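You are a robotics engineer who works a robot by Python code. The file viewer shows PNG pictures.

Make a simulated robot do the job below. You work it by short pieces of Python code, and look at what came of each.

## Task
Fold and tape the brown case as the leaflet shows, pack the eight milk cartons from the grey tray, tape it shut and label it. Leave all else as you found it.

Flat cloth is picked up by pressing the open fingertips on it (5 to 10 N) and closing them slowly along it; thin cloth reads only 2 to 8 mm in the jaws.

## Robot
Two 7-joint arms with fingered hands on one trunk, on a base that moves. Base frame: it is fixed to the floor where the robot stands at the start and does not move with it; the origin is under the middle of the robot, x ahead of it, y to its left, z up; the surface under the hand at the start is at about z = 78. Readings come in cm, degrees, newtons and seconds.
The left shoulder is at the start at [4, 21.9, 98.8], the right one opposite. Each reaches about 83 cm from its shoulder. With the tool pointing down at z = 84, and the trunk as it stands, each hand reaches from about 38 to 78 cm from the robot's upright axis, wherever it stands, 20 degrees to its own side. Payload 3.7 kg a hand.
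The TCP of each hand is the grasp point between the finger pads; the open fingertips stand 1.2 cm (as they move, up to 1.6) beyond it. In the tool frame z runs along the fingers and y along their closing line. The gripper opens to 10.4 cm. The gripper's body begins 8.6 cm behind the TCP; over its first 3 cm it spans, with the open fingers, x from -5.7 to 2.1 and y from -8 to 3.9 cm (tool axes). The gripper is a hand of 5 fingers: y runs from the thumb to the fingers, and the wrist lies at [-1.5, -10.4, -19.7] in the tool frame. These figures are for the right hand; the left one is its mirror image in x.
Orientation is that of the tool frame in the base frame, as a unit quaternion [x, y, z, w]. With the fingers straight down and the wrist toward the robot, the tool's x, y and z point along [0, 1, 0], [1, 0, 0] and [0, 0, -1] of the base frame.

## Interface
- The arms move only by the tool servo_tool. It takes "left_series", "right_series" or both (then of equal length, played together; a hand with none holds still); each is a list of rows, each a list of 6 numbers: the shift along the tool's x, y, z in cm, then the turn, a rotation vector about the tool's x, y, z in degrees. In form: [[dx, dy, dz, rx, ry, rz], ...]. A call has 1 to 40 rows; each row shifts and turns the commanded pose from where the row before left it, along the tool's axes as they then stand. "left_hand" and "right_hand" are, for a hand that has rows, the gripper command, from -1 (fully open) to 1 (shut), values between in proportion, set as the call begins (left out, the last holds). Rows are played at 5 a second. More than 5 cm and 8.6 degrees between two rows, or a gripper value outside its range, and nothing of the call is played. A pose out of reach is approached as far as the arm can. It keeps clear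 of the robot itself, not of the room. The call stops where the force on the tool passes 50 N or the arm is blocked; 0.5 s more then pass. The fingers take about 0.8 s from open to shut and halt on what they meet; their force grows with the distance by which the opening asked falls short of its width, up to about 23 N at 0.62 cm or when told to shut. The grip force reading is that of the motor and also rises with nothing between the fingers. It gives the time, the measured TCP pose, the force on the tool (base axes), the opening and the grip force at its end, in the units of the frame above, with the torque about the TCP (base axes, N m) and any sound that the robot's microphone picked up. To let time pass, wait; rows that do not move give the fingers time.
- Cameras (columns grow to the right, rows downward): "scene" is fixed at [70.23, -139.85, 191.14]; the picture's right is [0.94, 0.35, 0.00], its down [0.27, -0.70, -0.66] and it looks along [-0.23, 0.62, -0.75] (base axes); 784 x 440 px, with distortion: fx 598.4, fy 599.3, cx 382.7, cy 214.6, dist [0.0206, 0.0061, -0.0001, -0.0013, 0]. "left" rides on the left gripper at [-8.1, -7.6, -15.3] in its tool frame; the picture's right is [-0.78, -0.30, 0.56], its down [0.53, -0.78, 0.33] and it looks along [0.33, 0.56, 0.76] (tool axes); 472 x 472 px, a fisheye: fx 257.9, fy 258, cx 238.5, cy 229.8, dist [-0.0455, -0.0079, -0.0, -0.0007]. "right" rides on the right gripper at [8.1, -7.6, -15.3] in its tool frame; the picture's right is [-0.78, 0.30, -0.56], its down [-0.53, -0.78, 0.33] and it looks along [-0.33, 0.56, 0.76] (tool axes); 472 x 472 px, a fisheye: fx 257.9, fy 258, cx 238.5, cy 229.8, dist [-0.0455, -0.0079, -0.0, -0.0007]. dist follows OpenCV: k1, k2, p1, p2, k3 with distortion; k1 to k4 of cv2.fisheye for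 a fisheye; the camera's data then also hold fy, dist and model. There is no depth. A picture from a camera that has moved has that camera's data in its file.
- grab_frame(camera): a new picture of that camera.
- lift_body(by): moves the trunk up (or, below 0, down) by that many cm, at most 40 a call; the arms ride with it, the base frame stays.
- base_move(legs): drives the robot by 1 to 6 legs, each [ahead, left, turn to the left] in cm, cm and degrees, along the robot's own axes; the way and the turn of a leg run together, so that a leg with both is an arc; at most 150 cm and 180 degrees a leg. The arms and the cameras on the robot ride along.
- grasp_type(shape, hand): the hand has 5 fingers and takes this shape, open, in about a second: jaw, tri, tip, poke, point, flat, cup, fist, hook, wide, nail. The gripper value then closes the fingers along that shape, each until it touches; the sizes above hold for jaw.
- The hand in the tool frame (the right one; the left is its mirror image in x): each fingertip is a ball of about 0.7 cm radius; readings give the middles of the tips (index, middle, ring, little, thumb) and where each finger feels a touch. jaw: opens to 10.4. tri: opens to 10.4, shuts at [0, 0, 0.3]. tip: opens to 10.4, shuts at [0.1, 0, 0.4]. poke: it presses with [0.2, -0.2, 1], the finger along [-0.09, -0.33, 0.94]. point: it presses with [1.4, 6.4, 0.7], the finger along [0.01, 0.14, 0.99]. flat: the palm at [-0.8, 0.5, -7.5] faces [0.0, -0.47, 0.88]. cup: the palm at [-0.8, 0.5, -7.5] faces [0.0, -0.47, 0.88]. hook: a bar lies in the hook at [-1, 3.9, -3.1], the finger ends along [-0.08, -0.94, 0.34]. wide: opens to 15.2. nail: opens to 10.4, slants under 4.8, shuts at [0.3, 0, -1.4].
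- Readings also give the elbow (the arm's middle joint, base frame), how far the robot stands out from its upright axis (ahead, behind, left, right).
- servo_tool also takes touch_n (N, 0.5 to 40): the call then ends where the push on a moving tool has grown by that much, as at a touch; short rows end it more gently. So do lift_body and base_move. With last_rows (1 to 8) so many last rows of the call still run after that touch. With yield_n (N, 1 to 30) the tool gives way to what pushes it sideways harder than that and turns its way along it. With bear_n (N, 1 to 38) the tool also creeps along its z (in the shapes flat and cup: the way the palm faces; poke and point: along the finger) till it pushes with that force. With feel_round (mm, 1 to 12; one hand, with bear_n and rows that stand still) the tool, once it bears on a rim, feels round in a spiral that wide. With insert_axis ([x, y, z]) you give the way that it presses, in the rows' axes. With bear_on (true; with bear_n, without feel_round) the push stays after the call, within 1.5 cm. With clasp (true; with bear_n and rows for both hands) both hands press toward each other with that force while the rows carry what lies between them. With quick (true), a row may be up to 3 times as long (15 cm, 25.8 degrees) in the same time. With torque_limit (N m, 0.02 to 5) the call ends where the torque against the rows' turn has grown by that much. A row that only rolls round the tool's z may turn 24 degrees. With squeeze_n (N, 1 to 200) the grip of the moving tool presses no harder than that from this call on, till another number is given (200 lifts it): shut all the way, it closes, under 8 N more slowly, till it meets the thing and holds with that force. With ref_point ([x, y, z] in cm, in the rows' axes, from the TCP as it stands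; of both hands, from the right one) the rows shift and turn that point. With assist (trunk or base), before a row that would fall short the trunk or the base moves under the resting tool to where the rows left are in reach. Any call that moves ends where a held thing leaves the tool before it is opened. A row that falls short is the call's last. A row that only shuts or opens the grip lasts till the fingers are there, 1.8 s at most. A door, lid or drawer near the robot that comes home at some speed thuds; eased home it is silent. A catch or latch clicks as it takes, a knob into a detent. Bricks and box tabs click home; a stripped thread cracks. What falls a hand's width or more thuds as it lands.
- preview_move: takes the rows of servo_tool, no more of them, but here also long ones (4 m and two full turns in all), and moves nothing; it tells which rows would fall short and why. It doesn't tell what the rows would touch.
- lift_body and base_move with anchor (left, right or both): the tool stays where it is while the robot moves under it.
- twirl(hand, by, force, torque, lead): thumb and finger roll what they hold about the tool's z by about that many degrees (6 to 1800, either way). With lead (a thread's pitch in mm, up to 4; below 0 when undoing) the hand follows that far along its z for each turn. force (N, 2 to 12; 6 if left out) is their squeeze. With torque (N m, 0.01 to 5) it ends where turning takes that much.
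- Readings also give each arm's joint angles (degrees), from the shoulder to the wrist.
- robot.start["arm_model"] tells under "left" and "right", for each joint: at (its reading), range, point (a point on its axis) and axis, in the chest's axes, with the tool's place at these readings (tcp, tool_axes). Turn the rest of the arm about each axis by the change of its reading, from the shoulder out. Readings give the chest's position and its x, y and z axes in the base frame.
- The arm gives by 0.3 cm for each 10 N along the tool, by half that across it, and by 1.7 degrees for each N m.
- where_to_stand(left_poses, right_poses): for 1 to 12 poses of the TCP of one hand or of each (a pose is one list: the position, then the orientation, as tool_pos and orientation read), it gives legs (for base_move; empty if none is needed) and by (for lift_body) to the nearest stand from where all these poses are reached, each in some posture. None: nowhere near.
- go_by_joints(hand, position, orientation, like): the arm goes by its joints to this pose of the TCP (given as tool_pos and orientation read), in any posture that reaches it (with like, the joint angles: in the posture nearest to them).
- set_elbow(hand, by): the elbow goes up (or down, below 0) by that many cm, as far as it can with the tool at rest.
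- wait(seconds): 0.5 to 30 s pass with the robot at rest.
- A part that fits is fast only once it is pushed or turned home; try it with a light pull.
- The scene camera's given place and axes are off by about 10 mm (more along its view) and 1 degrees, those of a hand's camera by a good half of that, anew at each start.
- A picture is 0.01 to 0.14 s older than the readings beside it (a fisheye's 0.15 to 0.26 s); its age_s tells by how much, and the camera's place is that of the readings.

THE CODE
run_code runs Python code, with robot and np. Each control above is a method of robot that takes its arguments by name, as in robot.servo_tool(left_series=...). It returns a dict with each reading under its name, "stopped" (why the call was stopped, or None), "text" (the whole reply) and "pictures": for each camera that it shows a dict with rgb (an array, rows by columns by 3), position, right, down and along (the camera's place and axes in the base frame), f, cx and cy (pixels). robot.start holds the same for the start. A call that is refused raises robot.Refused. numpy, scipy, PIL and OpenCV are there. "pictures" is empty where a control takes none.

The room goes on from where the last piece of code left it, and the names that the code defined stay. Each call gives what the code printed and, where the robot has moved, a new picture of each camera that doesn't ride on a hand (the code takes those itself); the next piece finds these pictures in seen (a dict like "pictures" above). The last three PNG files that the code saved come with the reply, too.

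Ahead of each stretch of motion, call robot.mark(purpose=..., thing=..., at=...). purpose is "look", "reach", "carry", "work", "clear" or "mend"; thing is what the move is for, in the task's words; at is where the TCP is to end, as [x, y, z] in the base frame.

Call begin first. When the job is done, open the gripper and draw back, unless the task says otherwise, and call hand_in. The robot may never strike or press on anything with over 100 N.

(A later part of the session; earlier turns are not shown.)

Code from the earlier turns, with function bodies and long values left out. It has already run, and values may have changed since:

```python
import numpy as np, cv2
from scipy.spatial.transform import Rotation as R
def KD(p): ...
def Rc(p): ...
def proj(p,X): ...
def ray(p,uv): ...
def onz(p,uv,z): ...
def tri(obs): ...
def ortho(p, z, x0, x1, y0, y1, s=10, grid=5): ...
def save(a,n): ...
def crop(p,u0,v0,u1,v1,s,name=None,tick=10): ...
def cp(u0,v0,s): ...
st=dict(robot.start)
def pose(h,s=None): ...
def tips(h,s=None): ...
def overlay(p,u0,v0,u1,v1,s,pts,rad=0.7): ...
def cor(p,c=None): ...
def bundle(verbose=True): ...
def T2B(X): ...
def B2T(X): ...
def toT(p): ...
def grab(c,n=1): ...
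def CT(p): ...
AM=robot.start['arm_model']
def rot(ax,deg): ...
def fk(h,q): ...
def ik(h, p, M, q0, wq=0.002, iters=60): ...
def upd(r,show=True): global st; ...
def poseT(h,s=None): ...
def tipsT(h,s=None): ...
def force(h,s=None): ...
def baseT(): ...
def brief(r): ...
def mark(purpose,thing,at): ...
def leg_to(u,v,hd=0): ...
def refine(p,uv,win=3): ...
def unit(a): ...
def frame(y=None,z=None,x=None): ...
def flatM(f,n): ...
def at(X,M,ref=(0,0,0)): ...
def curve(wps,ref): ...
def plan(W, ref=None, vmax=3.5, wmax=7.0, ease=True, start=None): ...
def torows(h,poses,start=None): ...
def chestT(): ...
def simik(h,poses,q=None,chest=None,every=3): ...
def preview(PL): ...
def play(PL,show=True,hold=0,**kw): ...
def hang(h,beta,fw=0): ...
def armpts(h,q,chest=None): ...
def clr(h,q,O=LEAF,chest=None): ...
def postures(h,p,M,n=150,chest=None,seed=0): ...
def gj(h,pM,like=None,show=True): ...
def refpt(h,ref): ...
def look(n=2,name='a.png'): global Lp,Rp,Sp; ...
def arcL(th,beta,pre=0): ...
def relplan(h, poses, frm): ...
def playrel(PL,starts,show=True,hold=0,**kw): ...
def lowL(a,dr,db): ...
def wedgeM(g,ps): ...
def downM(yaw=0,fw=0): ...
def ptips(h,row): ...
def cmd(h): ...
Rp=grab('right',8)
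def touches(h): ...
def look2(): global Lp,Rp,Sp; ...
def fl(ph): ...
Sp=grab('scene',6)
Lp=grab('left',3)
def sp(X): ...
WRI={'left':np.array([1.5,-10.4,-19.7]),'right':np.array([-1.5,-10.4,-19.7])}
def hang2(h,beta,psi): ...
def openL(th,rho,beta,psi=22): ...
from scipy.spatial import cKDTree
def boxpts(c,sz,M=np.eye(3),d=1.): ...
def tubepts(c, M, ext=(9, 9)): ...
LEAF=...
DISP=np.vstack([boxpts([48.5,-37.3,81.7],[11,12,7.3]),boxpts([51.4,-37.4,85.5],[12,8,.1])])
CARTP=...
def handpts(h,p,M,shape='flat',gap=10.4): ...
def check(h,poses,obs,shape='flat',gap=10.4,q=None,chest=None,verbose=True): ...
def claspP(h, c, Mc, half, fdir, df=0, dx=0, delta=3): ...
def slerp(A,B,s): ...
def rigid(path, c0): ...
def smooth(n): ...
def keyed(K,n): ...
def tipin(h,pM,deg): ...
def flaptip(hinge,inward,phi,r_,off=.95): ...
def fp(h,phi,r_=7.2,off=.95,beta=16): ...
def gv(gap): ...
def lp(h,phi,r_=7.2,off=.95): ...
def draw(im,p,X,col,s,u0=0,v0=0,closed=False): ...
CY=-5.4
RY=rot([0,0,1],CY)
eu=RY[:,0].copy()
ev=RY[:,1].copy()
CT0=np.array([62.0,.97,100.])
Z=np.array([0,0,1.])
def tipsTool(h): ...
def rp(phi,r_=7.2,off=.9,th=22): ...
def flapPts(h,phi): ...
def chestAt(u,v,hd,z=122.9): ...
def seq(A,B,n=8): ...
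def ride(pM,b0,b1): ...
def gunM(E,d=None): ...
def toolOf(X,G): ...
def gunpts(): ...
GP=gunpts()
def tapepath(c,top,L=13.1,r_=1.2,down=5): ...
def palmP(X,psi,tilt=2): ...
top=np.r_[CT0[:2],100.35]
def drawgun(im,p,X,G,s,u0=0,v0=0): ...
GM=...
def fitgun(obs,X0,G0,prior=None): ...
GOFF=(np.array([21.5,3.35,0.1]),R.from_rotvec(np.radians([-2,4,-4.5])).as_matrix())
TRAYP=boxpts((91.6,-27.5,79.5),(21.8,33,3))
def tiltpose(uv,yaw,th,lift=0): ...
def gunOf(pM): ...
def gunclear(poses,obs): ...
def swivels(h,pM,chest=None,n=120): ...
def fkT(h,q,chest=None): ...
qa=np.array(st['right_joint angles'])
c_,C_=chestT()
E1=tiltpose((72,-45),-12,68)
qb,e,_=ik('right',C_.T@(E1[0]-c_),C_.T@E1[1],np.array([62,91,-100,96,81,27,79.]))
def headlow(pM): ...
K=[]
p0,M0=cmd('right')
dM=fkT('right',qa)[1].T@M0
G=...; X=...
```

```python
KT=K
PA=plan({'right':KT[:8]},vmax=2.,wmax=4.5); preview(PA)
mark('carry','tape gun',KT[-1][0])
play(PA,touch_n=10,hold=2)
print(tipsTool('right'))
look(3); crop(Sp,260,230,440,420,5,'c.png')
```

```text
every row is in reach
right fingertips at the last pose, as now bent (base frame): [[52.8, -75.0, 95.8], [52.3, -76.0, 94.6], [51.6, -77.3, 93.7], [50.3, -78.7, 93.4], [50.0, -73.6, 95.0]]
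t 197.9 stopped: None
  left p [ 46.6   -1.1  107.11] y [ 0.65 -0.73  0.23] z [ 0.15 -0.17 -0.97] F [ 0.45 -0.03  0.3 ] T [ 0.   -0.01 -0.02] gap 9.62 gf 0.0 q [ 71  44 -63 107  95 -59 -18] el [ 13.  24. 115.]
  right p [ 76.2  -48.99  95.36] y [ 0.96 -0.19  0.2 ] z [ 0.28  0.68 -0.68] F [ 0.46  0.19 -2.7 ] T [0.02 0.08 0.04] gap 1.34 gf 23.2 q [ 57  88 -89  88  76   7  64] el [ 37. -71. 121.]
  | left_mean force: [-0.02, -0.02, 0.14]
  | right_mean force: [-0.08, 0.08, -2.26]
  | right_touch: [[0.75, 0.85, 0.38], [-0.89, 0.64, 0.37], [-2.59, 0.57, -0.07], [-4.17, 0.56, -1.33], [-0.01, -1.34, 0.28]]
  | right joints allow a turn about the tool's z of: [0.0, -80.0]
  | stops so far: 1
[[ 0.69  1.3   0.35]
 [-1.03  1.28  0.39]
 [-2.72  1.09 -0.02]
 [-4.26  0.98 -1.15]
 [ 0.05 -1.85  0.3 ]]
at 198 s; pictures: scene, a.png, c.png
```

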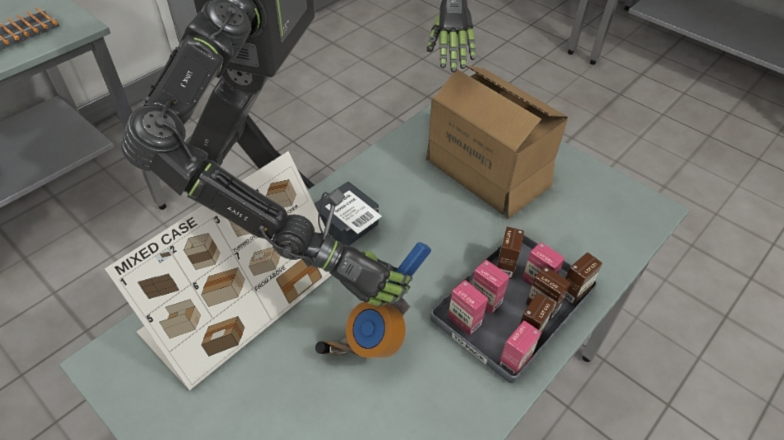

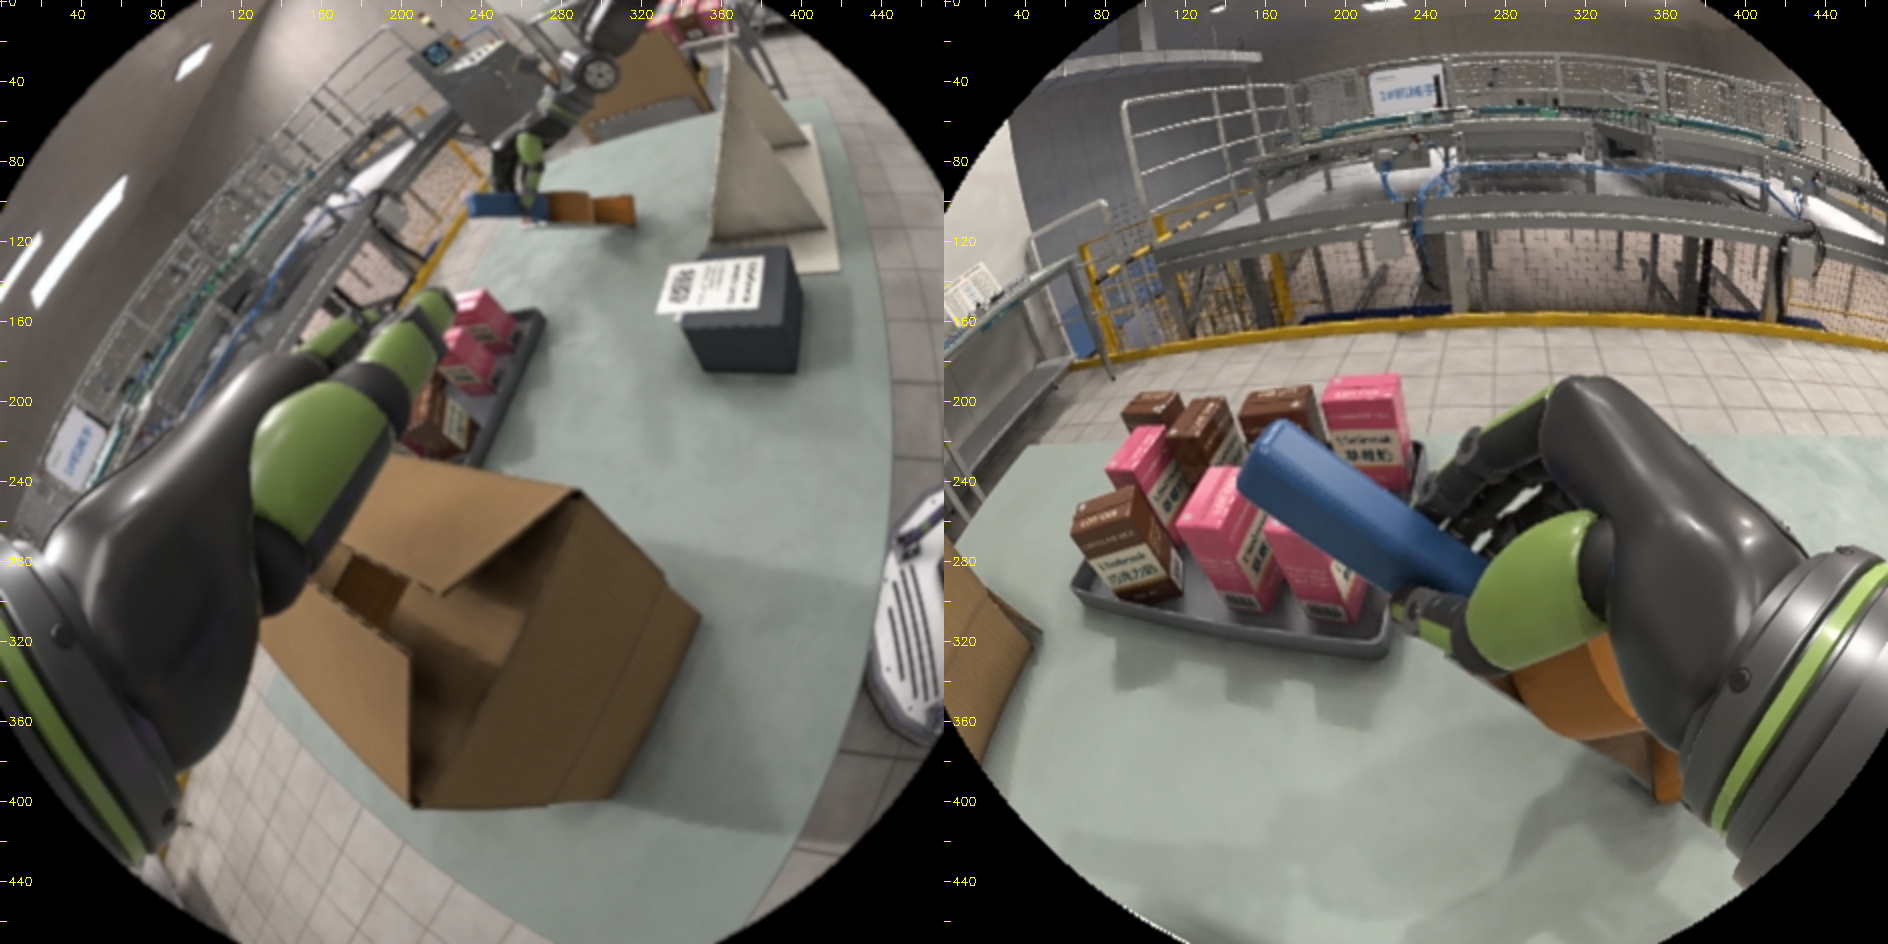

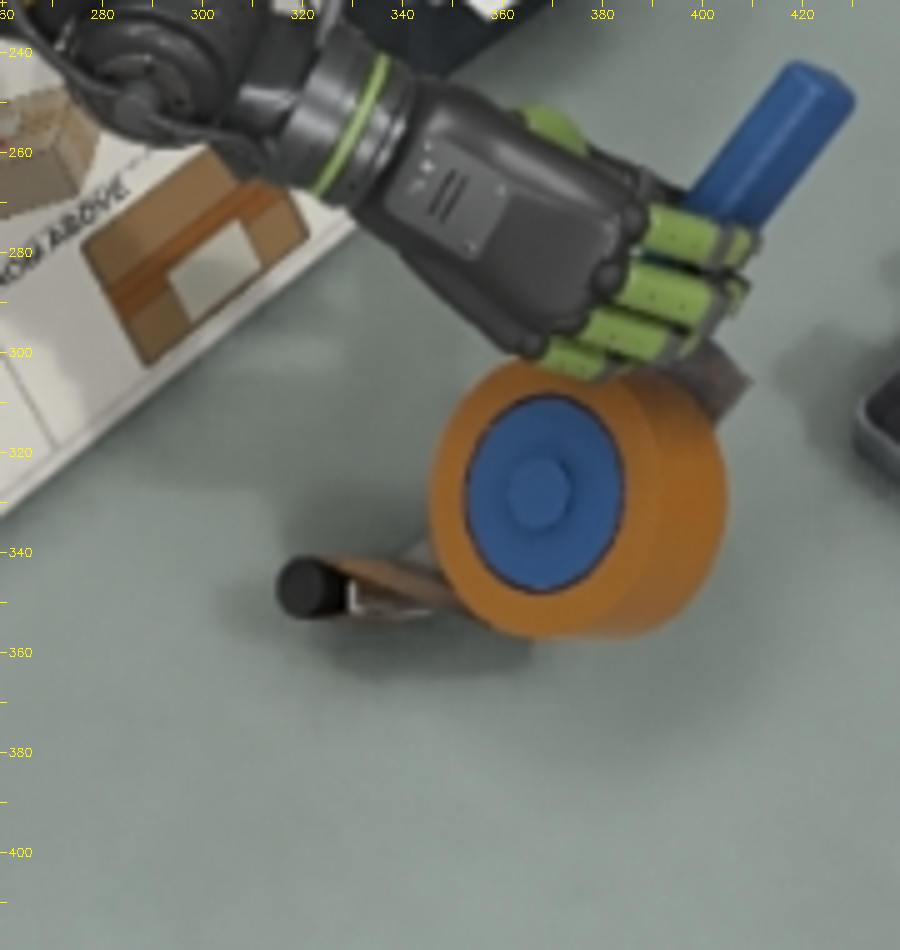

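```python
def hangpose(X,yaw,th=88,E=90):
    G=rot([0,0,1],yaw)@rot([1,0,0],th)@downM(0)@rot([0,0,1],E-90); return np.array(X,float),G@GOFF[1]
print(np.abs(gunM(70)-gunOf(hangpose((0,0,0),CY,90,70))[1]).max())
WC=KT[8:]+[hangpose((72,-41,106),-8,76),hangpose((76,-30,115),3,85,85),hangpose((79,-19,118),12,88,80)]
PA=plan({'right':WC},vmax=3.,wmax=5.5)
CASEP=np.vstack([boxpts((62,.97,89.2),(26.2,18.4,22.4),RY),flapPts('left',55),flapPts('right',55)])
print(gunclear(PA['right'],{'tray':TRAYP,'cart':CARTP,'disp':DISP,'case':CASEP})); qh=check('right',PA['right'],{'leaf':LEAF,'cart':CARTP,'case':CASEP},'jaw',2)
def tapepath(c,top,L=13.1,r_=1.2,down=4.5):
    K=[(L+r_+1.5,-down,80),(L+r_,-down,82),(L+r_,-2,80),(L+r_,0,76),(L+r_*.7,r_*.7,74),(L,r_,72),(L-6,r_,63),(0,r_,54),(-L+6,r_,44),(-L,r_,34),(-L-r_,0,32),(-L-r_,-down,32),(-L-r_,-down,55)]
    return [toolOf(np.r_[c[:2],top]+x*eu+z*Z,gunM(E)) for x,z,E in K]
TP=tapepath(CT0,100.35); b0=baseT()
for b1 in[(3,1,0),(4,1,0),(5,1,0),(4,6,0),(5,8,0),(4,-5,0),(6,10,-8),(2,4,5)]:
    ch=chestAt(*b1); s=ride(WC[-1],b0,np.array(b1,float)); print(b1,s[0].round())
    P0=plan({'right':[toolOf(top+(17*eu-12*ev-4.5*Z),gunM(70)),TP[0]]},start={'right':s})['right']
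    q=check('right',P0,{'leaf':LEAF},'jaw',2,q=qh,chest=ch)
    P=[x for i in range(len(TP)-1) for x in seq(TP[i],TP[i+1],3)]
    check('right',P,{'leaf':LEAF},'jaw',2,q=q,chest=ch)
    print('   wrist distances',[round(float(np.linalg.norm(p+M@WRI['right']-(ch[0]+ch[1]@fk('right',q)[2][1]))),1) for p,M in TP])
```

```text
2.3027701973528797e-16
{'tray': (7.1, 5), 'cart': (5.7, 7), 'disp': (9.9, 7), 'case': (8.9, 17)}
right n 18 ik err 0.0 margin 42 q [ 78  54 -88  66  36  33 130] el [ 50. -57. 119.] {'arm-leaf': (5.8, 4)}
(3, 1, 0) [ 71. -25. 118.]
right n 9 ik err 0.0 margin 32 q [ 79  14 -90  34  35  35 132] el [ 38. -27. 117.] {}
right n 36 ik err 0.0 margin 11 q [  8  32 -38 131  28   3  65] el [ 12. -37.  96.] {}
   wrist distances [59.6, 58.6, 57.7, 56.4, 55.5, 54.2, 46.6, 38.7, 32.1, 28.3, 28.6, 31.9, 28.8]
(4, 1, 0) [ 72. -25. 118.]
right n 9 ik err 0.0 margin 39 q [ 79  18 -88  41  37  31 129] el [ 38. -28. 117.] {}
right n 36 ik err 0.0 margin 10 q [  6  32 -37 133  27   3  65] el [ 13. -37.  96.] {}
   wrist distances [58.6, 57.6, 56.7, 55.4, 54.5, 53.2, 45.6, 37.8, 31.3, 27.6, 27.9, 31.2, 28.1]
(5, 1, 0) [ 73. -25. 118.]
right n 9 ik err 0.0 margin 43 q [ 78  20 -87  47  38  29 126] el [ 39. -30. 117.] {}
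right n 36 ik err 0.0 margin 8 q [  4  32 -37 135  26   2  64] el [ 13. -37.  96.] {}
   wrist distances [57.6, 56.6, 55.7, 54.5, 53.5, 52.2, 44.6, 36.9, 30.4, 26.8, 27.3, 30.6, 27.3]
(4, 6, 0) [ 72. -20. 118.]
right n 8 ik err 0.0 margin 37 q [ 79  22 -90  41  35  36 133] el [ 38. -26. 117.] {}
right n 36 ik err 0.0 margin 9 q [  5  45 -34 134  39  12  61] el [ 12. -38. 100.] {}
   wrist distances [58.6, 57.6, 56.7, 55.5, 54.5, 53.2, 45.5, 37.6, 30.8, 27.0, 27.3, 30.7, 27.5]
(5, 8, 0) [ 73. -18. 118.]
right n 8 ik err 0.0 margin 39 q [ 79  27 -90  46  35  35 133] el [ 38. -26. 117.] {}
right n 36 ik err 0.0 margin 7 q [  3  52 -34 136  46  17  57] el [ 12. -38. 103.] {}
   wrist distances [57.8, 56.8, 55.9, 54.6, 53.7, 52.3, 44.7, 36.7, 30.0, 26.3, 26.6, 30.1, 26.7]
(4, -5, 0) [ 72. -31. 118.]
right n 11 ik err 0.0 margin 33 q [ 78  10 -86  37  39  28 125] el [ 39. -30. 117.] {}
right n 36 ik err 0.0 margin 14 q [  8  20 -43 129  18  -3  64] el [ 14. -36.  93.] {}
   wrist distances [59.1, 58.2, 57.3, 56.0, 55.1, 53.8, 46.5, 38.9, 32.8, 29.4, 29.8, 32.9, 29.8]
(6, 10, -8) [ 69. -25. 118.]
right n 10 ik err 0.0 margin 21 q [ 80  13 -93  31  31  43 140] el [ 37. -21. 118.] {}
right n 36 ik err 0.0 margin 11 q [ 16  52 -46 132  40  19  67] el [ 10. -37. 104.] {}
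   wrist distances [59.9, 59.0, 58.0, 56.8, 55.8, 54.5, 46.8, 38.8, 32.0, 27.9, 28.2, 31.5, 28.5]
(2, 4, 5) [ 72. -16. 118.]
right n 7 ik err 0.0 margin 36 q [ 79  25 -89  40  36  35 132] el [ 38. -27. 117.] {}
right n 36 ik err 0.0 margin 9 q [  2  42 -29 134  40   9  58] el [ 12. -38.  99.] {}
   wrist distances [58.7, 57.7, 56.8, 55.5, 54.6, 53.3, 45.6, 37.7, 31.0, 27.2, 27.5, 30.9, 27.7]
at 198 s; pictures: scene
```

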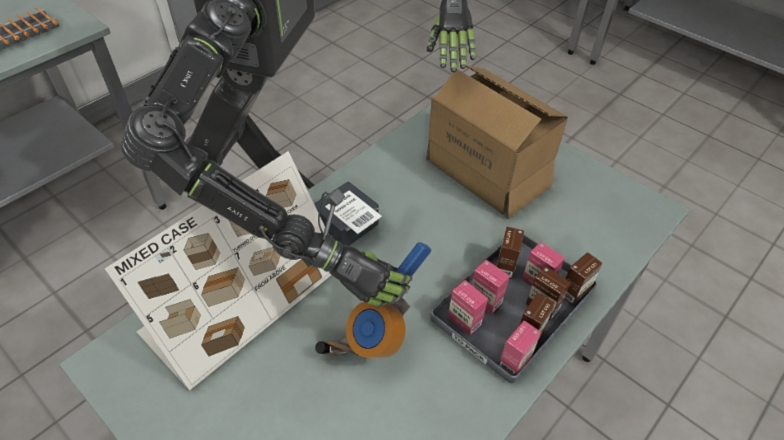

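```python
preview(PA)
mark('carry','tape gun',WC[-1][0])
play(PA,hold=3)
print(tipsTool('right'))
look(3); crop(Sp,360,90,560,290,5,'c.png')
```

```text
every row is in reach
right fingertips at the last pose, as now bent (base frame): [[66.7, -47.9, 119.0], [67.0, -48.0, 117.3], [67.3, -48.3, 115.7], [67.3, -49.5, 114.1], [63.9, -47.4, 117.6]]
t 202.3 stopped: None
  left p [ 46.62  -1.06 107.1 ] y [ 0.65 -0.73  0.23] z [ 0.15 -0.17 -0.97] F [-0.01  0.54  0.1 ] T [0.01 0.01 0.05] gap 9.62 gf 0.0 q [ 71  44 -63 107  94 -59 -18] el [ 13.  24. 115.]
  right p [ 79.11 -18.89 118.12] y [0.95 0.18 0.25] z [-0.19  0.98  0.04] F [-0.04  0.09 -4.7 ] T [-0.03  0.13 -0.03] gap 1.29 gf 23.1 q [ 77  54 -86  67  32  32 133] el [ 49. -57. 118.]
  | left_mean force: [0.27, 0.03, 0.18]
  | right_mean force: [0.14, 0.04, -4.16]
  | right_touch: [[0.58, 0.9, 0.41], [-1.0, 0.79, 0.31], [-2.57, 0.36, -0.07], [-4.2, 0.27, -1.22], [-0.14, -1.38, 0.33]]
  | right joints allow a turn about the tool's z of: [30.0, -50.0]
  | stops so far: 1
[[ 0.44  1.4   0.32]
 [-1.06  1.07  0.26]
 [-2.69  0.94 -0.04]
 [-4.3   0.79 -1.18]
 [ 0.   -1.94  0.37]]
at 202 s; pictures: scene, a.png, c.png
```

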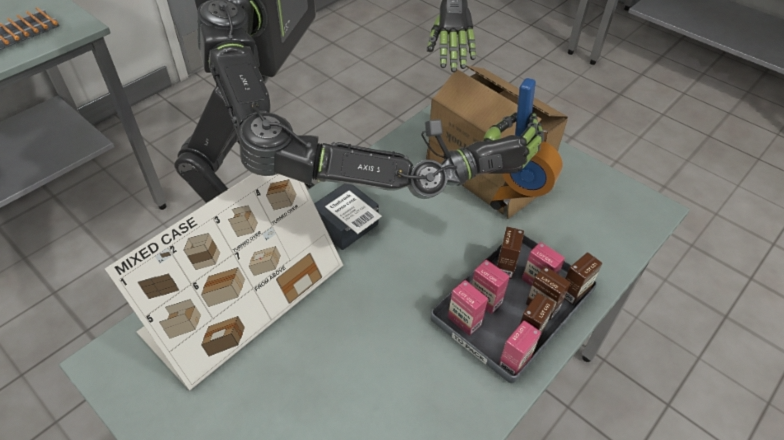

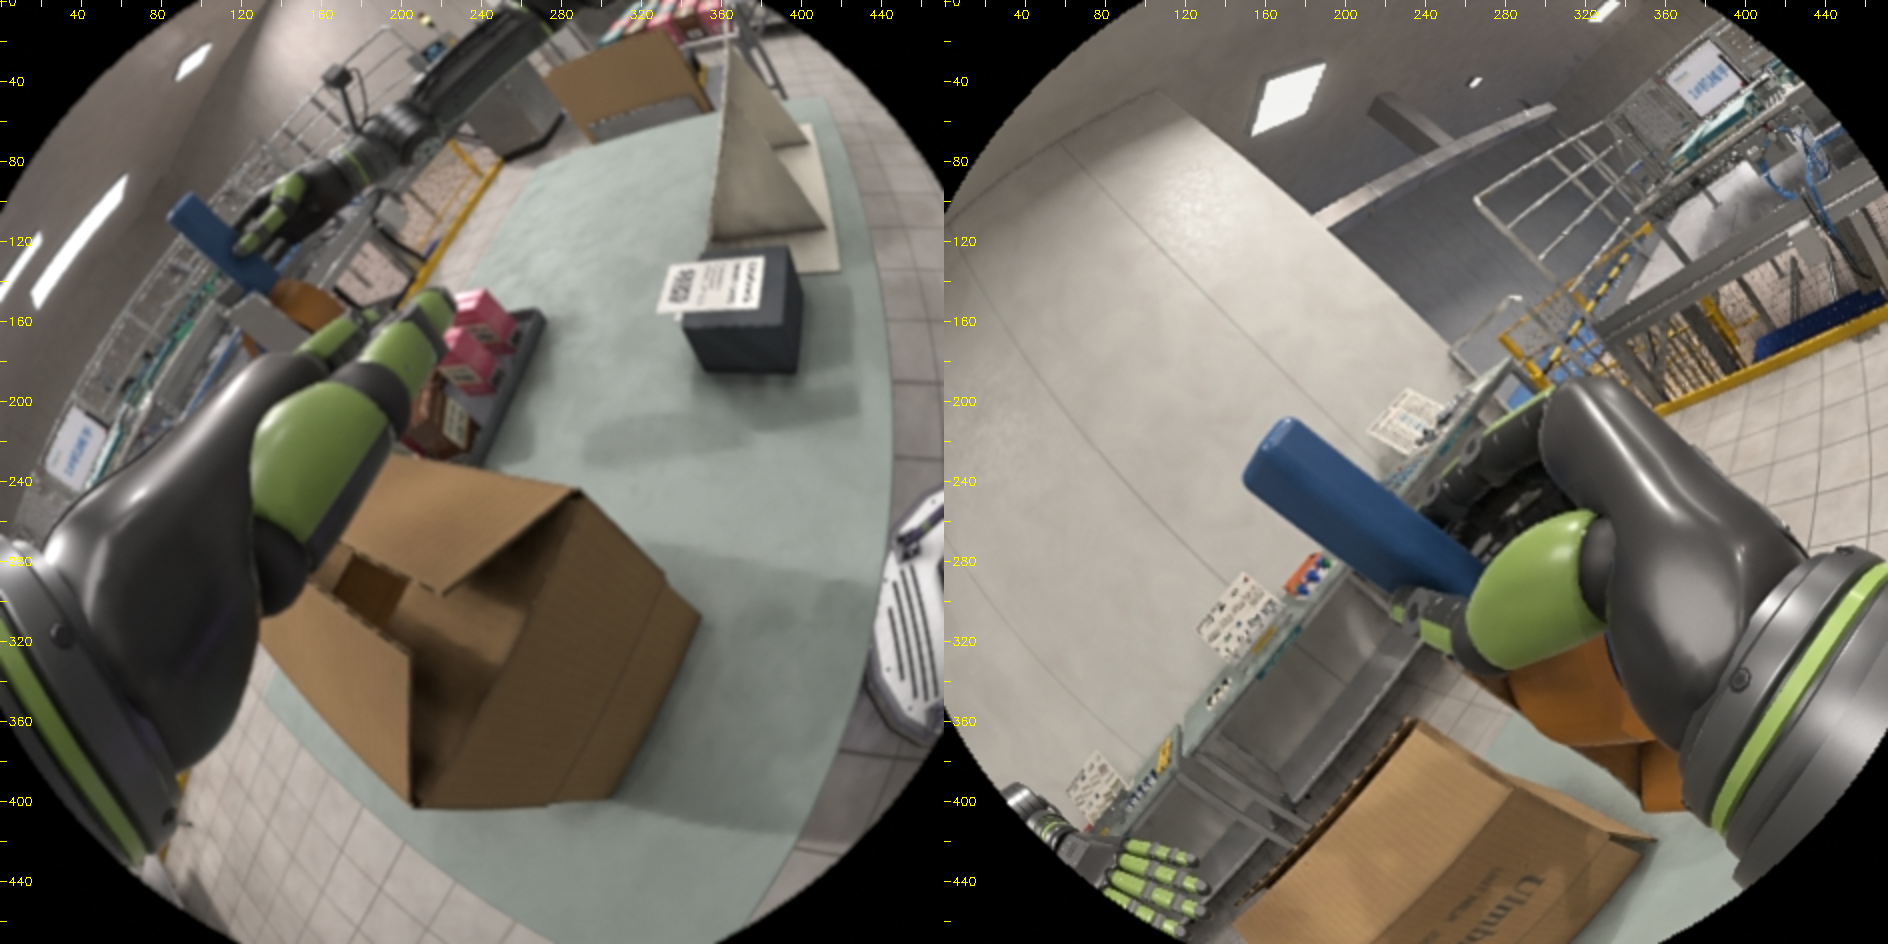

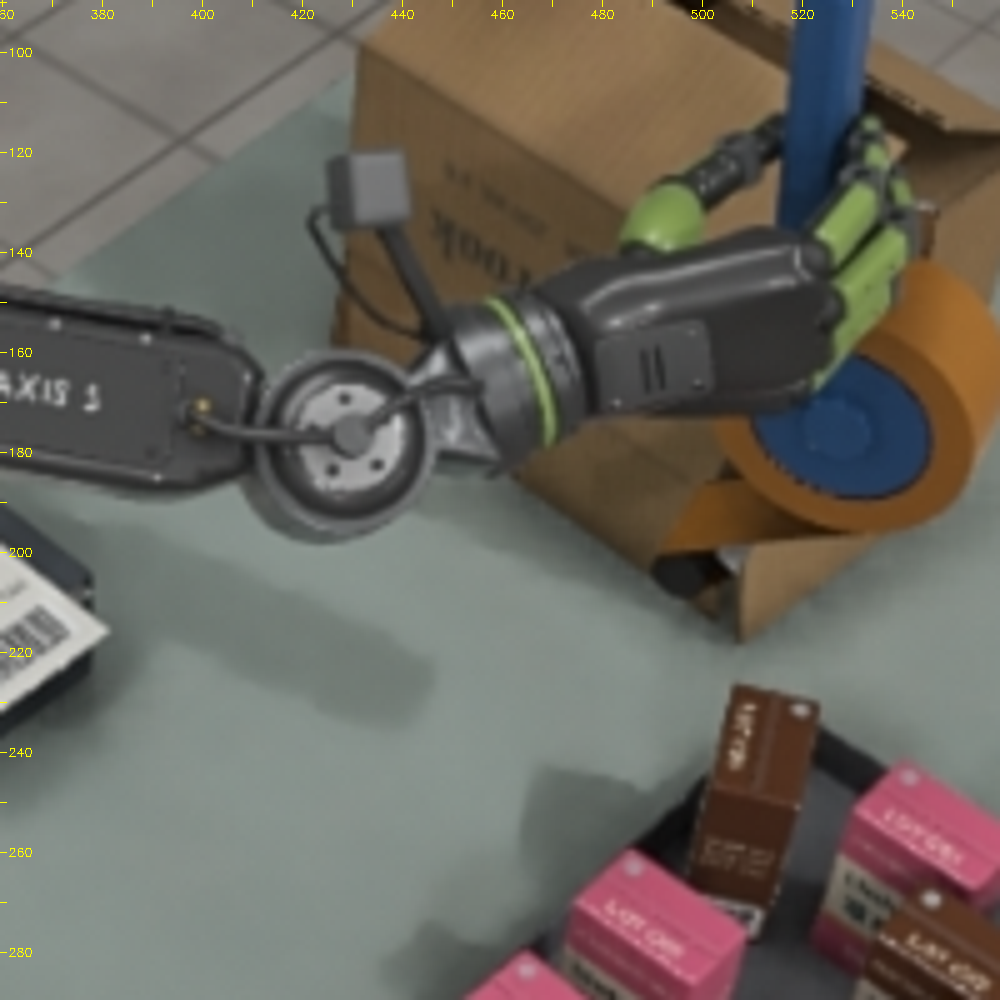

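```python
Sg2,Rg2,Lg2=CT(Sp),CT(Rp),CT(Lp); pg2=poseT('right')
mark('carry','tape gun',(72,-23,118))
upd(robot.base_move(legs=[leg_to(4.3,3.5,0)])); print(baseT())
look(4); 
save(np.hstack([crop(Sp,420,60,560,230,5),crop(Sg2,440,60,580,230,5)]),'c.png')
```

```text
t 204.5 stopped: None
  left p [ 50.75   7.43 106.93] y [ 0.26 -0.94  0.22] z [ 0.06 -0.21 -0.97] F [-0.1 -0.8  0.8] T [ 0.04 -0.01 -0.01] gap 9.62 gf 0.1 q [ 71  44 -63 107  94 -59 -18] el [ 32.  46. 116.]
  right p [ 72.09 -23.14 118.05] y [ 0.93 -0.27  0.25] z [0.27 0.96 0.04] F [-1.18 -0.82 -4.4 ] T [-0.07  0.1  -0.02] gap 1.28 gf 22.9 q [ 77  54 -86  67  32  32 133] el [ 29. -43. 118.]
  | right_touch: [[0.52, 0.86, 0.5], [-0.93, 0.78, 0.26], [-2.68, 0.45, -0.01], [-4.29, 0.28, -1.26], [-0.11, -1.41, 0.28]]
  | stops so far: 1
[ 4.87  3.11 -0.3 ]
at 205 s; pictures: scene, a.png, c.png
```

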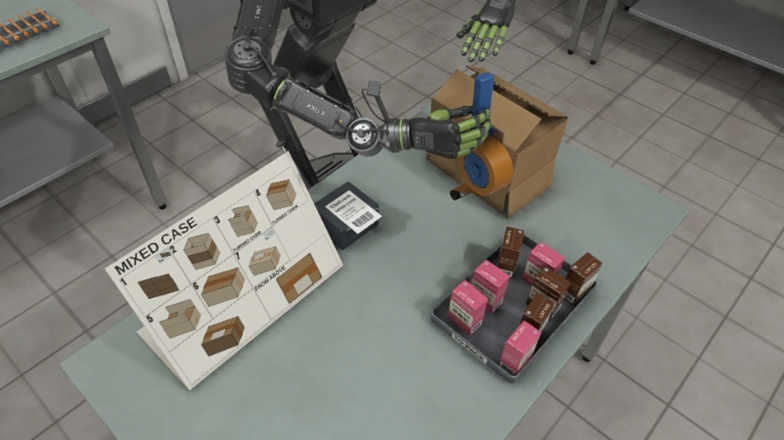

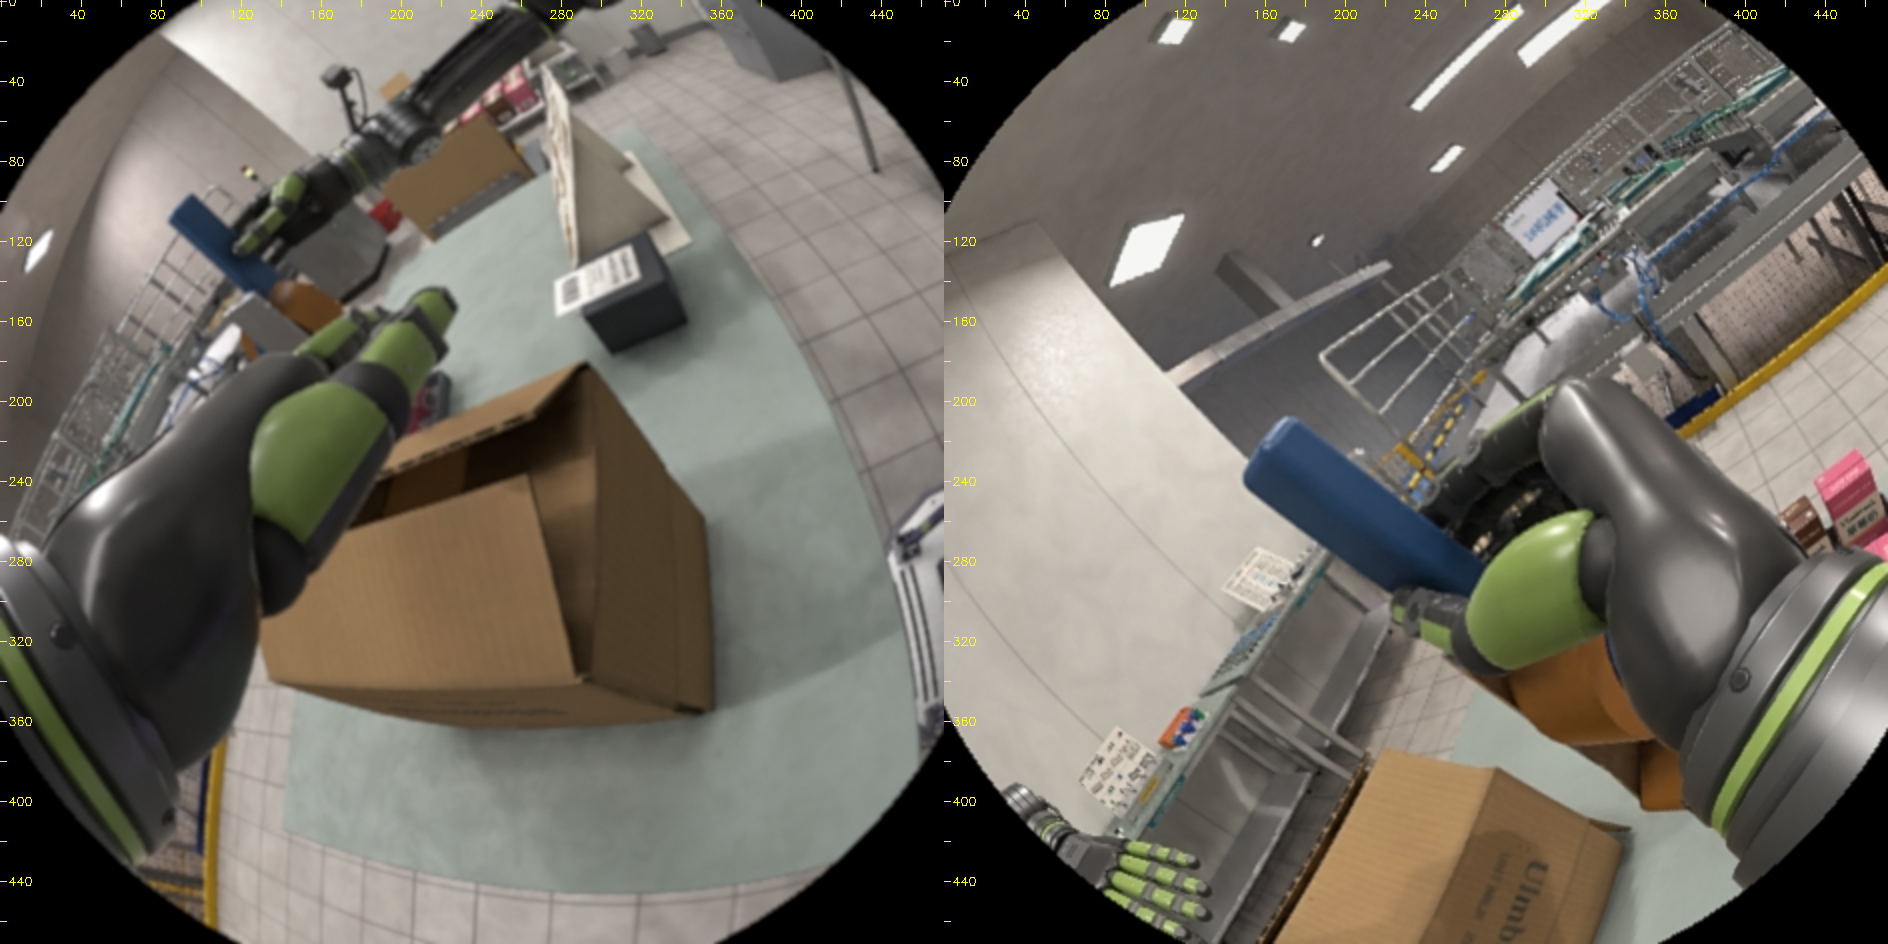

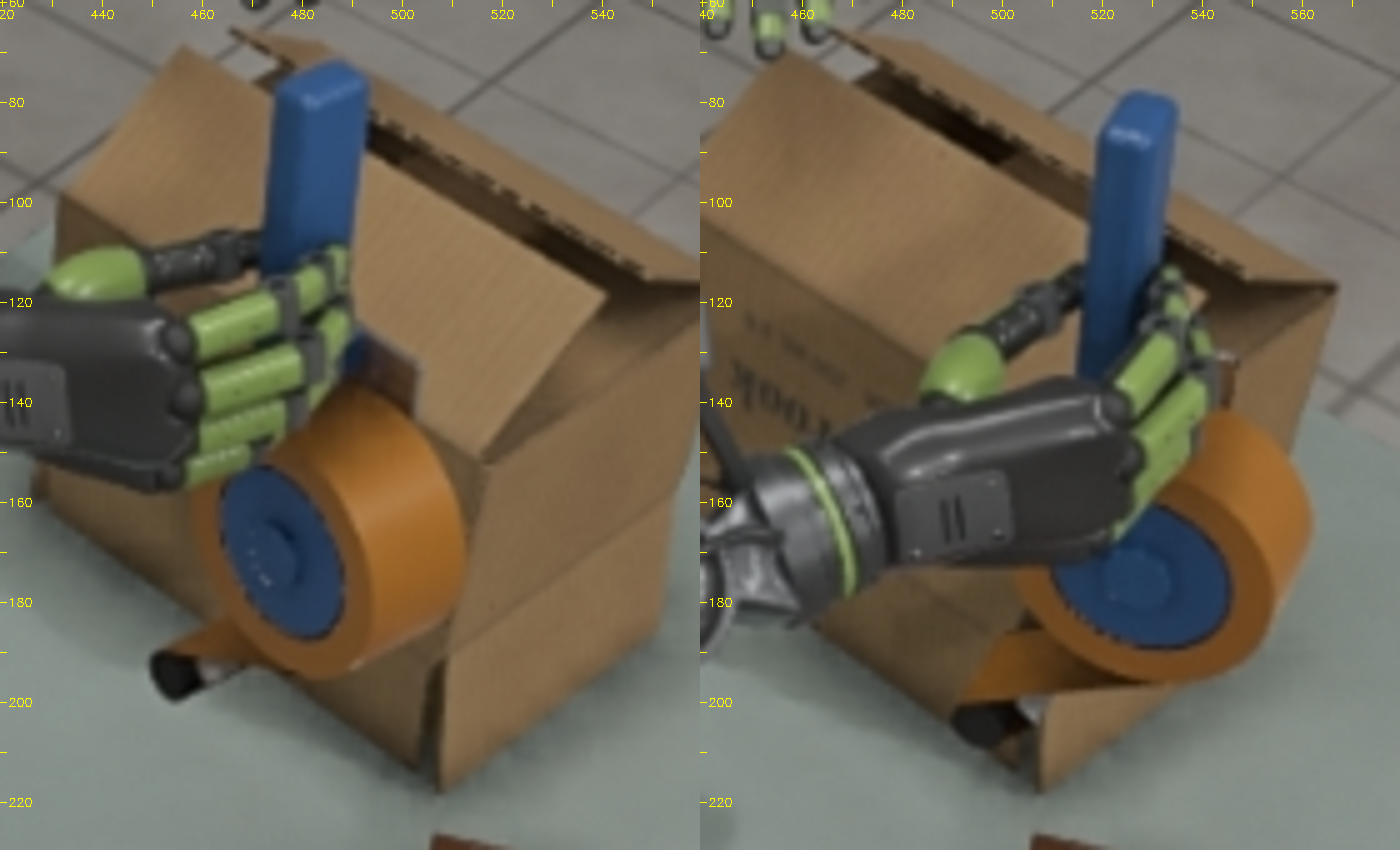

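```python
def inhand(p,pM):
    q=dict(p); P,M=pM
    q['position']=M.T@(np.array(p['position'])-P)
    for k in('right','down','along'): q[k]=M.T@np.array(p[k])
    return q
Sc,Rc_,Lc=CT(Sp),CT(Rp),CT(Lp); pg3=poseT('right')
S3,S2,R3,L3=inhand(Sc,pg3),inhand(Sg2,pg2),inhand(Rc_,pg3),inhand(Lc,pg3)
GM['disc']=(10.48,5.85,-2.5)
obs=[(S3,'roller',(454.5,194.9)),(S3,'disc',(476.1,169.5)),(S3,'tailc',(484.5,75.9)),(S3,'pc1',(503.5,132.5)),(S2,'roller',(495.5,204.3)),(S2,'disc',(528.1,174.5)),(S2,'tailc',(527.1,82.5)),(R3,'tailc',(164,224)),(L3,'tailc',(91,103))]
X0,G0=gunOf((np.zeros(3),np.eye(3)))
Xh,Gh,f=fitgun(obs,X0,G0); print(f); print('tool in gun',Gh.T@(-Xh),np.degrees(R.from_matrix(Gh.T).as_rotvec()))
im=crop(Rp,130,180,400,420,4); drawgun(im,R3,Xh,Gh,4,130,180); im2=crop(Sp,420,60,540,220,6); drawgun(im2,S3,Xh,Gh,6,420,60); save(np.hstack([im,im2]),'b.png')
im=crop(Lp,70,70,200,200,7); drawgun(im,L3,Xh,Gh,7,70,70); save(im,'c.png')
```

```text
[ 0.  -0.1  0.4  0.4 -0.7  0.9  0.4  0.2  0.   0.4 -0.8 -0.3  0.6  0.8 -0.1  0.5 -2.4 -1.7]
tool in gun [21.85  3.52 -0.29] [-4.96  1.76 -8.2 ]
at 205 s; pictures: b.png, c.png
```

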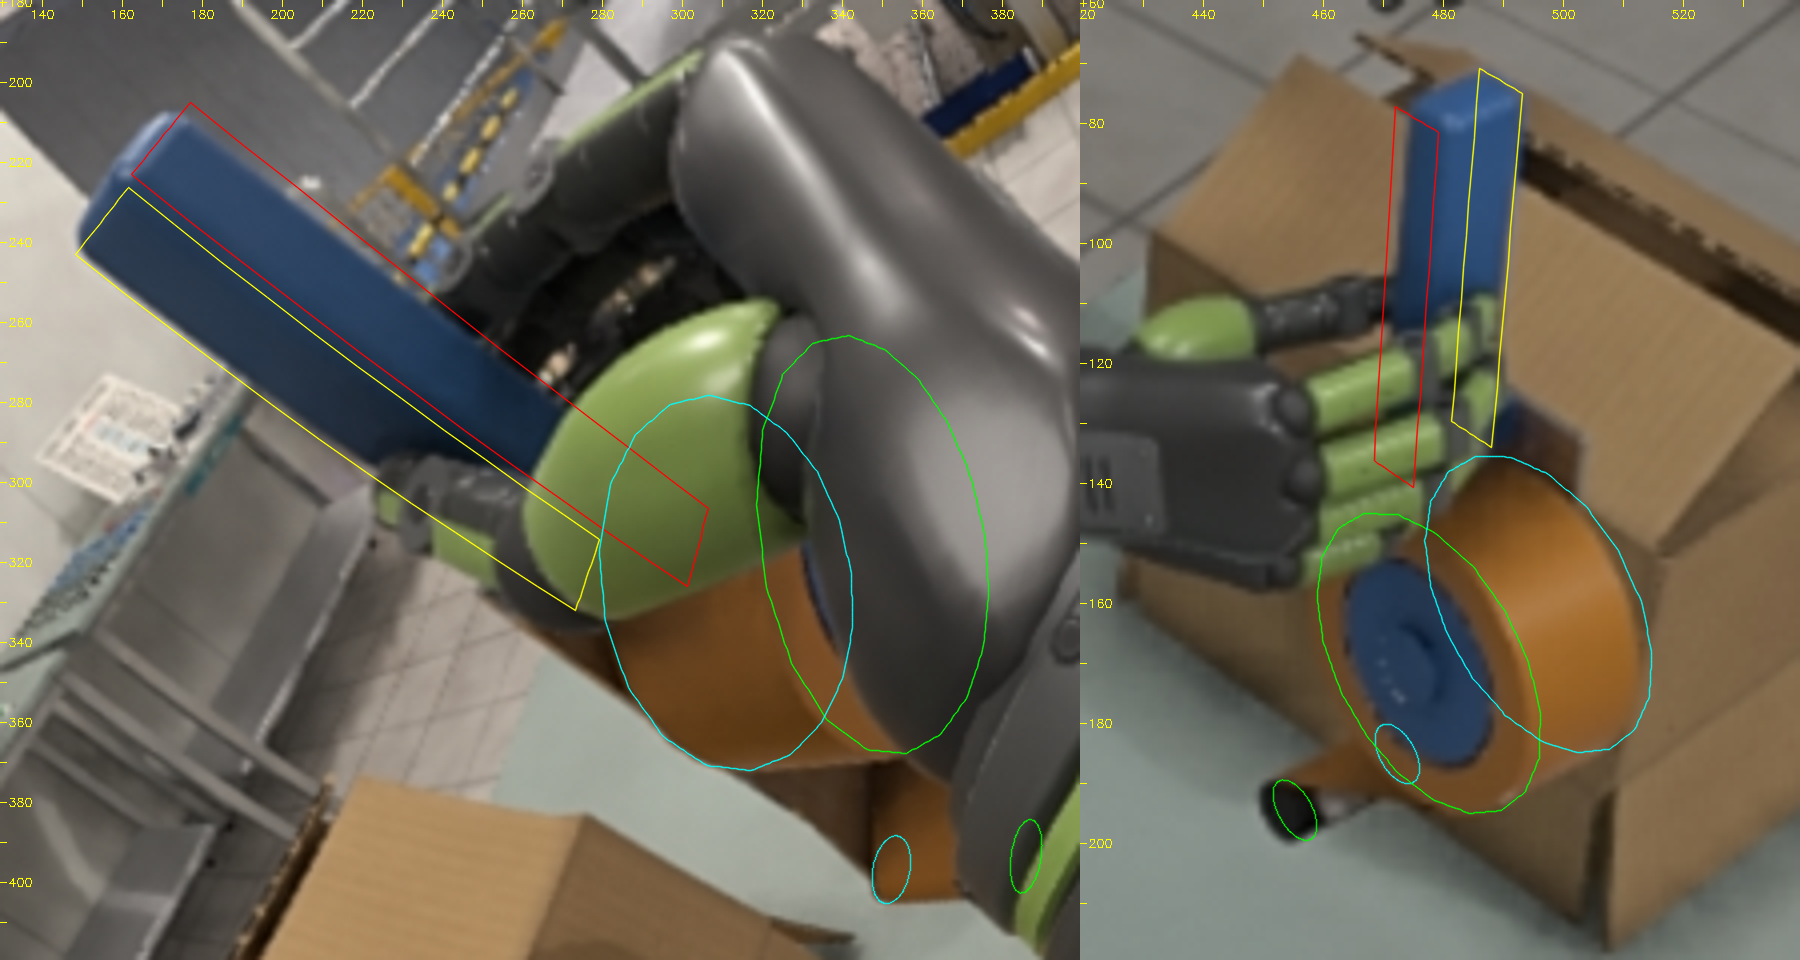

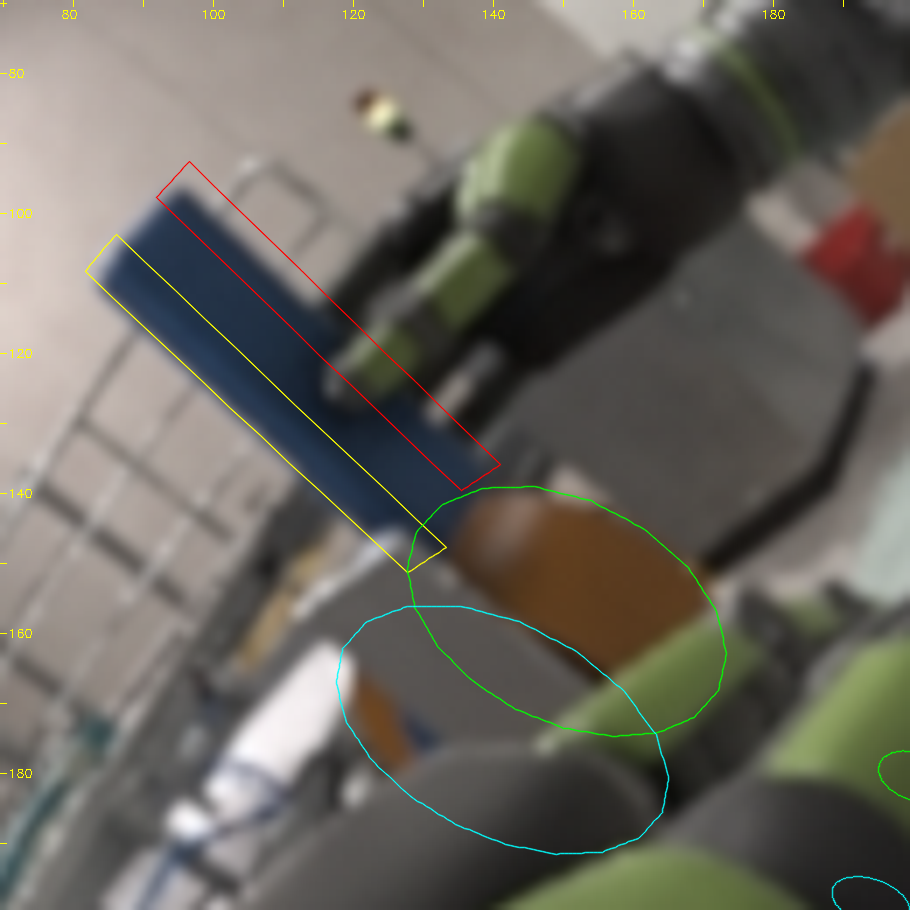

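```python
GOFF=(Gh.T@(-Xh),Gh.T)
GHo=rot([0,0,1],-10)@rot([1,0,0],90)@downM(0)@rot([0,0,1],-6)
ROLL=np.array([10.48,5.85,0.]); XHo=np.array([66,-15,114.5])-GHo@ROLL
RHo=toolOf(XHo,GHo)
MLg=np.c_[[-1,0,0],[0,1,0],[0,0,-1]].astype(float)
def leftOn(X,G,back=0): return X+G@np.array([10.7,5.85,.3+back]),G@MLg
pl=cmd('left'); LP1=leftOn(XHo,GHo,7.5)
WL=[(pl[0]+[1.5,-1,4.5],slerp(pl[1],LP1[1],.3)),(LP1[0]+[-4,5,1],slerp(pl[1],LP1[1],.75)),LP1]
pr_=cmd('right'); WR=[(pr_[0]+(RHo[0]-pr_[0])*s+Z*h_,slerp(pr_[1],RHo[1],s)) for s,h_ in((.3,1.5),(.75,1),(1,0))]
PA=plan({'left':WL,'right':WR},vmax=3.5,wmax=7.5); print(len(PA['left']))
ql=check('left',PA['left']+[leftOn(XHo,GHo)],{'case':CASEP},'jaw',15.2); qr=check('right',PA['right'],{'leaf':LEAF,'case':CASEP},'jaw',2); print(gunclear(PA['right'],{'case':CASEP}))
HOOK=(np.array([23.7,6.15,5.35]),rot([1,0,0],-28.1))
RHk=(XHo+GHo@HOOK[0],GHo@HOOK[1]); check('right',seq(RHo,RHk),{'leaf':LEAF},'flat',q=qr)
preview({'left':PA['left']+seq(LP1,leftOn(XHo,GHo),8),'right':PA['right']+seq(RHo,RHk,8)})
```

```text
15
left n 16 ik err 0.0 margin 27 q [ 61   4 -55  61 122 -20  14] el [ 37.  26. 108.] {'hand-case': (3.0, 15), 'arm-case': (4.7, 15)}
right n 15 ik err 0.0 margin 39 q [ 66  64 -63 103  43   4 119] el [ 24. -47. 117.] {}
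{'case': (3.8, 14)}
right n 8 ik err 0.0 margin 30 q [ 48  32 -29 114  11 -48 124] el [ 30. -35. 106.] {}
every row is in reach
left fingertips at the last pose, as now bent (base frame): [[64.5, -42.0, 116.9], [65.2, -43.2, 114.7], [65.0, -42.5, 112.6], [64.0, -40.4, 110.0], [62.1, -37.9, 119.3]]
right fingertips at the last pose, as now bent (base frame): [[58.0, -35.1, 128.3], [58.0, -35.1, 126.7], [57.9, -35.2, 125.1], [56.8, -35.8, 123.4], [56.4, -32.4, 127.5]]
at 205 s; pictures: scene
```

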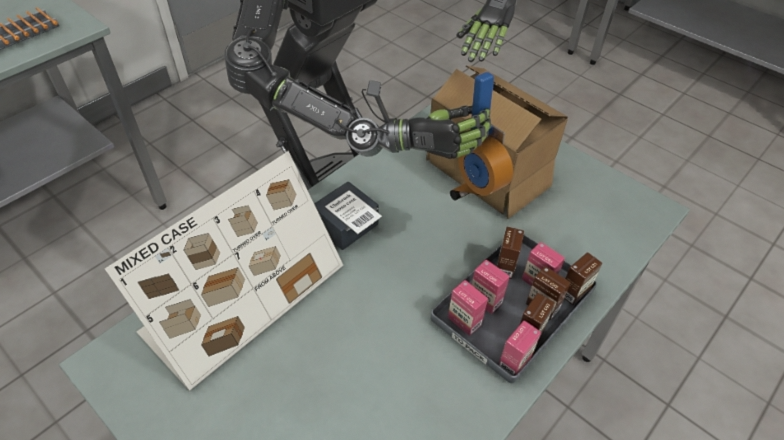

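```python
XHo=XHo+Z*1.0; RHo=toolOf(XHo,GHo); LP1=leftOn(XHo,GHo,7.5)
WL=[(pl[0]+[1.5,-1,4.5],slerp(pl[1],LP1[1],.3)),(LP1[0]+[-4,5,1],slerp(pl[1],LP1[1],.75)),LP1]
WR=[(pr_[0]+(RHo[0]-pr_[0])*s+Z*h_,slerp(pr_[1],RHo[1],s)) for s,h_ in((.3,1.5),(.75,1),(1,0))]
mark('reach','tape gun',leftOn(XHo,GHo)[0])
upd(robot.grasp_type(shape='wide',hand='left'),False)
PA=plan({'left':WL,'right':WR},vmax=3.5,wmax=7.5)
play(PA)
look(3)
Sc,Rc_,Lc=CT(Sp),CT(Rp),CT(Lp); X,G=gunOf(poseT('right'))
im=crop(Lp,60,60,400,400,3); drawgun(im,Lc,X,G,3,60,60); im2=crop(Sp,420,0,590,170,6); drawgun(im2,Sc,X,G,6,420,0); save(im,'b.png'); save(im2,'c.png')
```

```text
t 209.9 stopped: None
  left p [ 67.46  -7.21 115.94] y [ 0.98 -0.18  0.1 ] z [-0.18 -0.98  0.  ] F [-0.01 -0.76 -0.4 ] T [ 0.01 -0.03 -0.02] gap 15.17 gf 0.1 q [ 60  13 -51  65 124 -27  15] el [ 36.  31. 109.]
  right p [ 62.53 -14.7  126.53] y [ 0.94 -0.26  0.24] z [0.25 0.97 0.04] F [ 0.12 -0.28 -4.  ] T [ 0.04  0.12 -0.03] gap 1.23 gf 22.3 q [ 69  64 -65 104  41   3 122] el [ 23. -47. 118.]
  | right_touch: [[0.55, 0.92, 0.4], [-0.94, 0.75, 0.27], [-2.72, 0.48, 0.08], -, [-0.05, -1.37, 0.27]]
  | left joints allow a turn about the tool's z of: [50.0, -90.0]
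  | right joints allow a turn about the tool's z of: [10.0, -140.0]
  | stops so far: 1
at 210 s; pictures: scene, a.png, b.png, c.png
```

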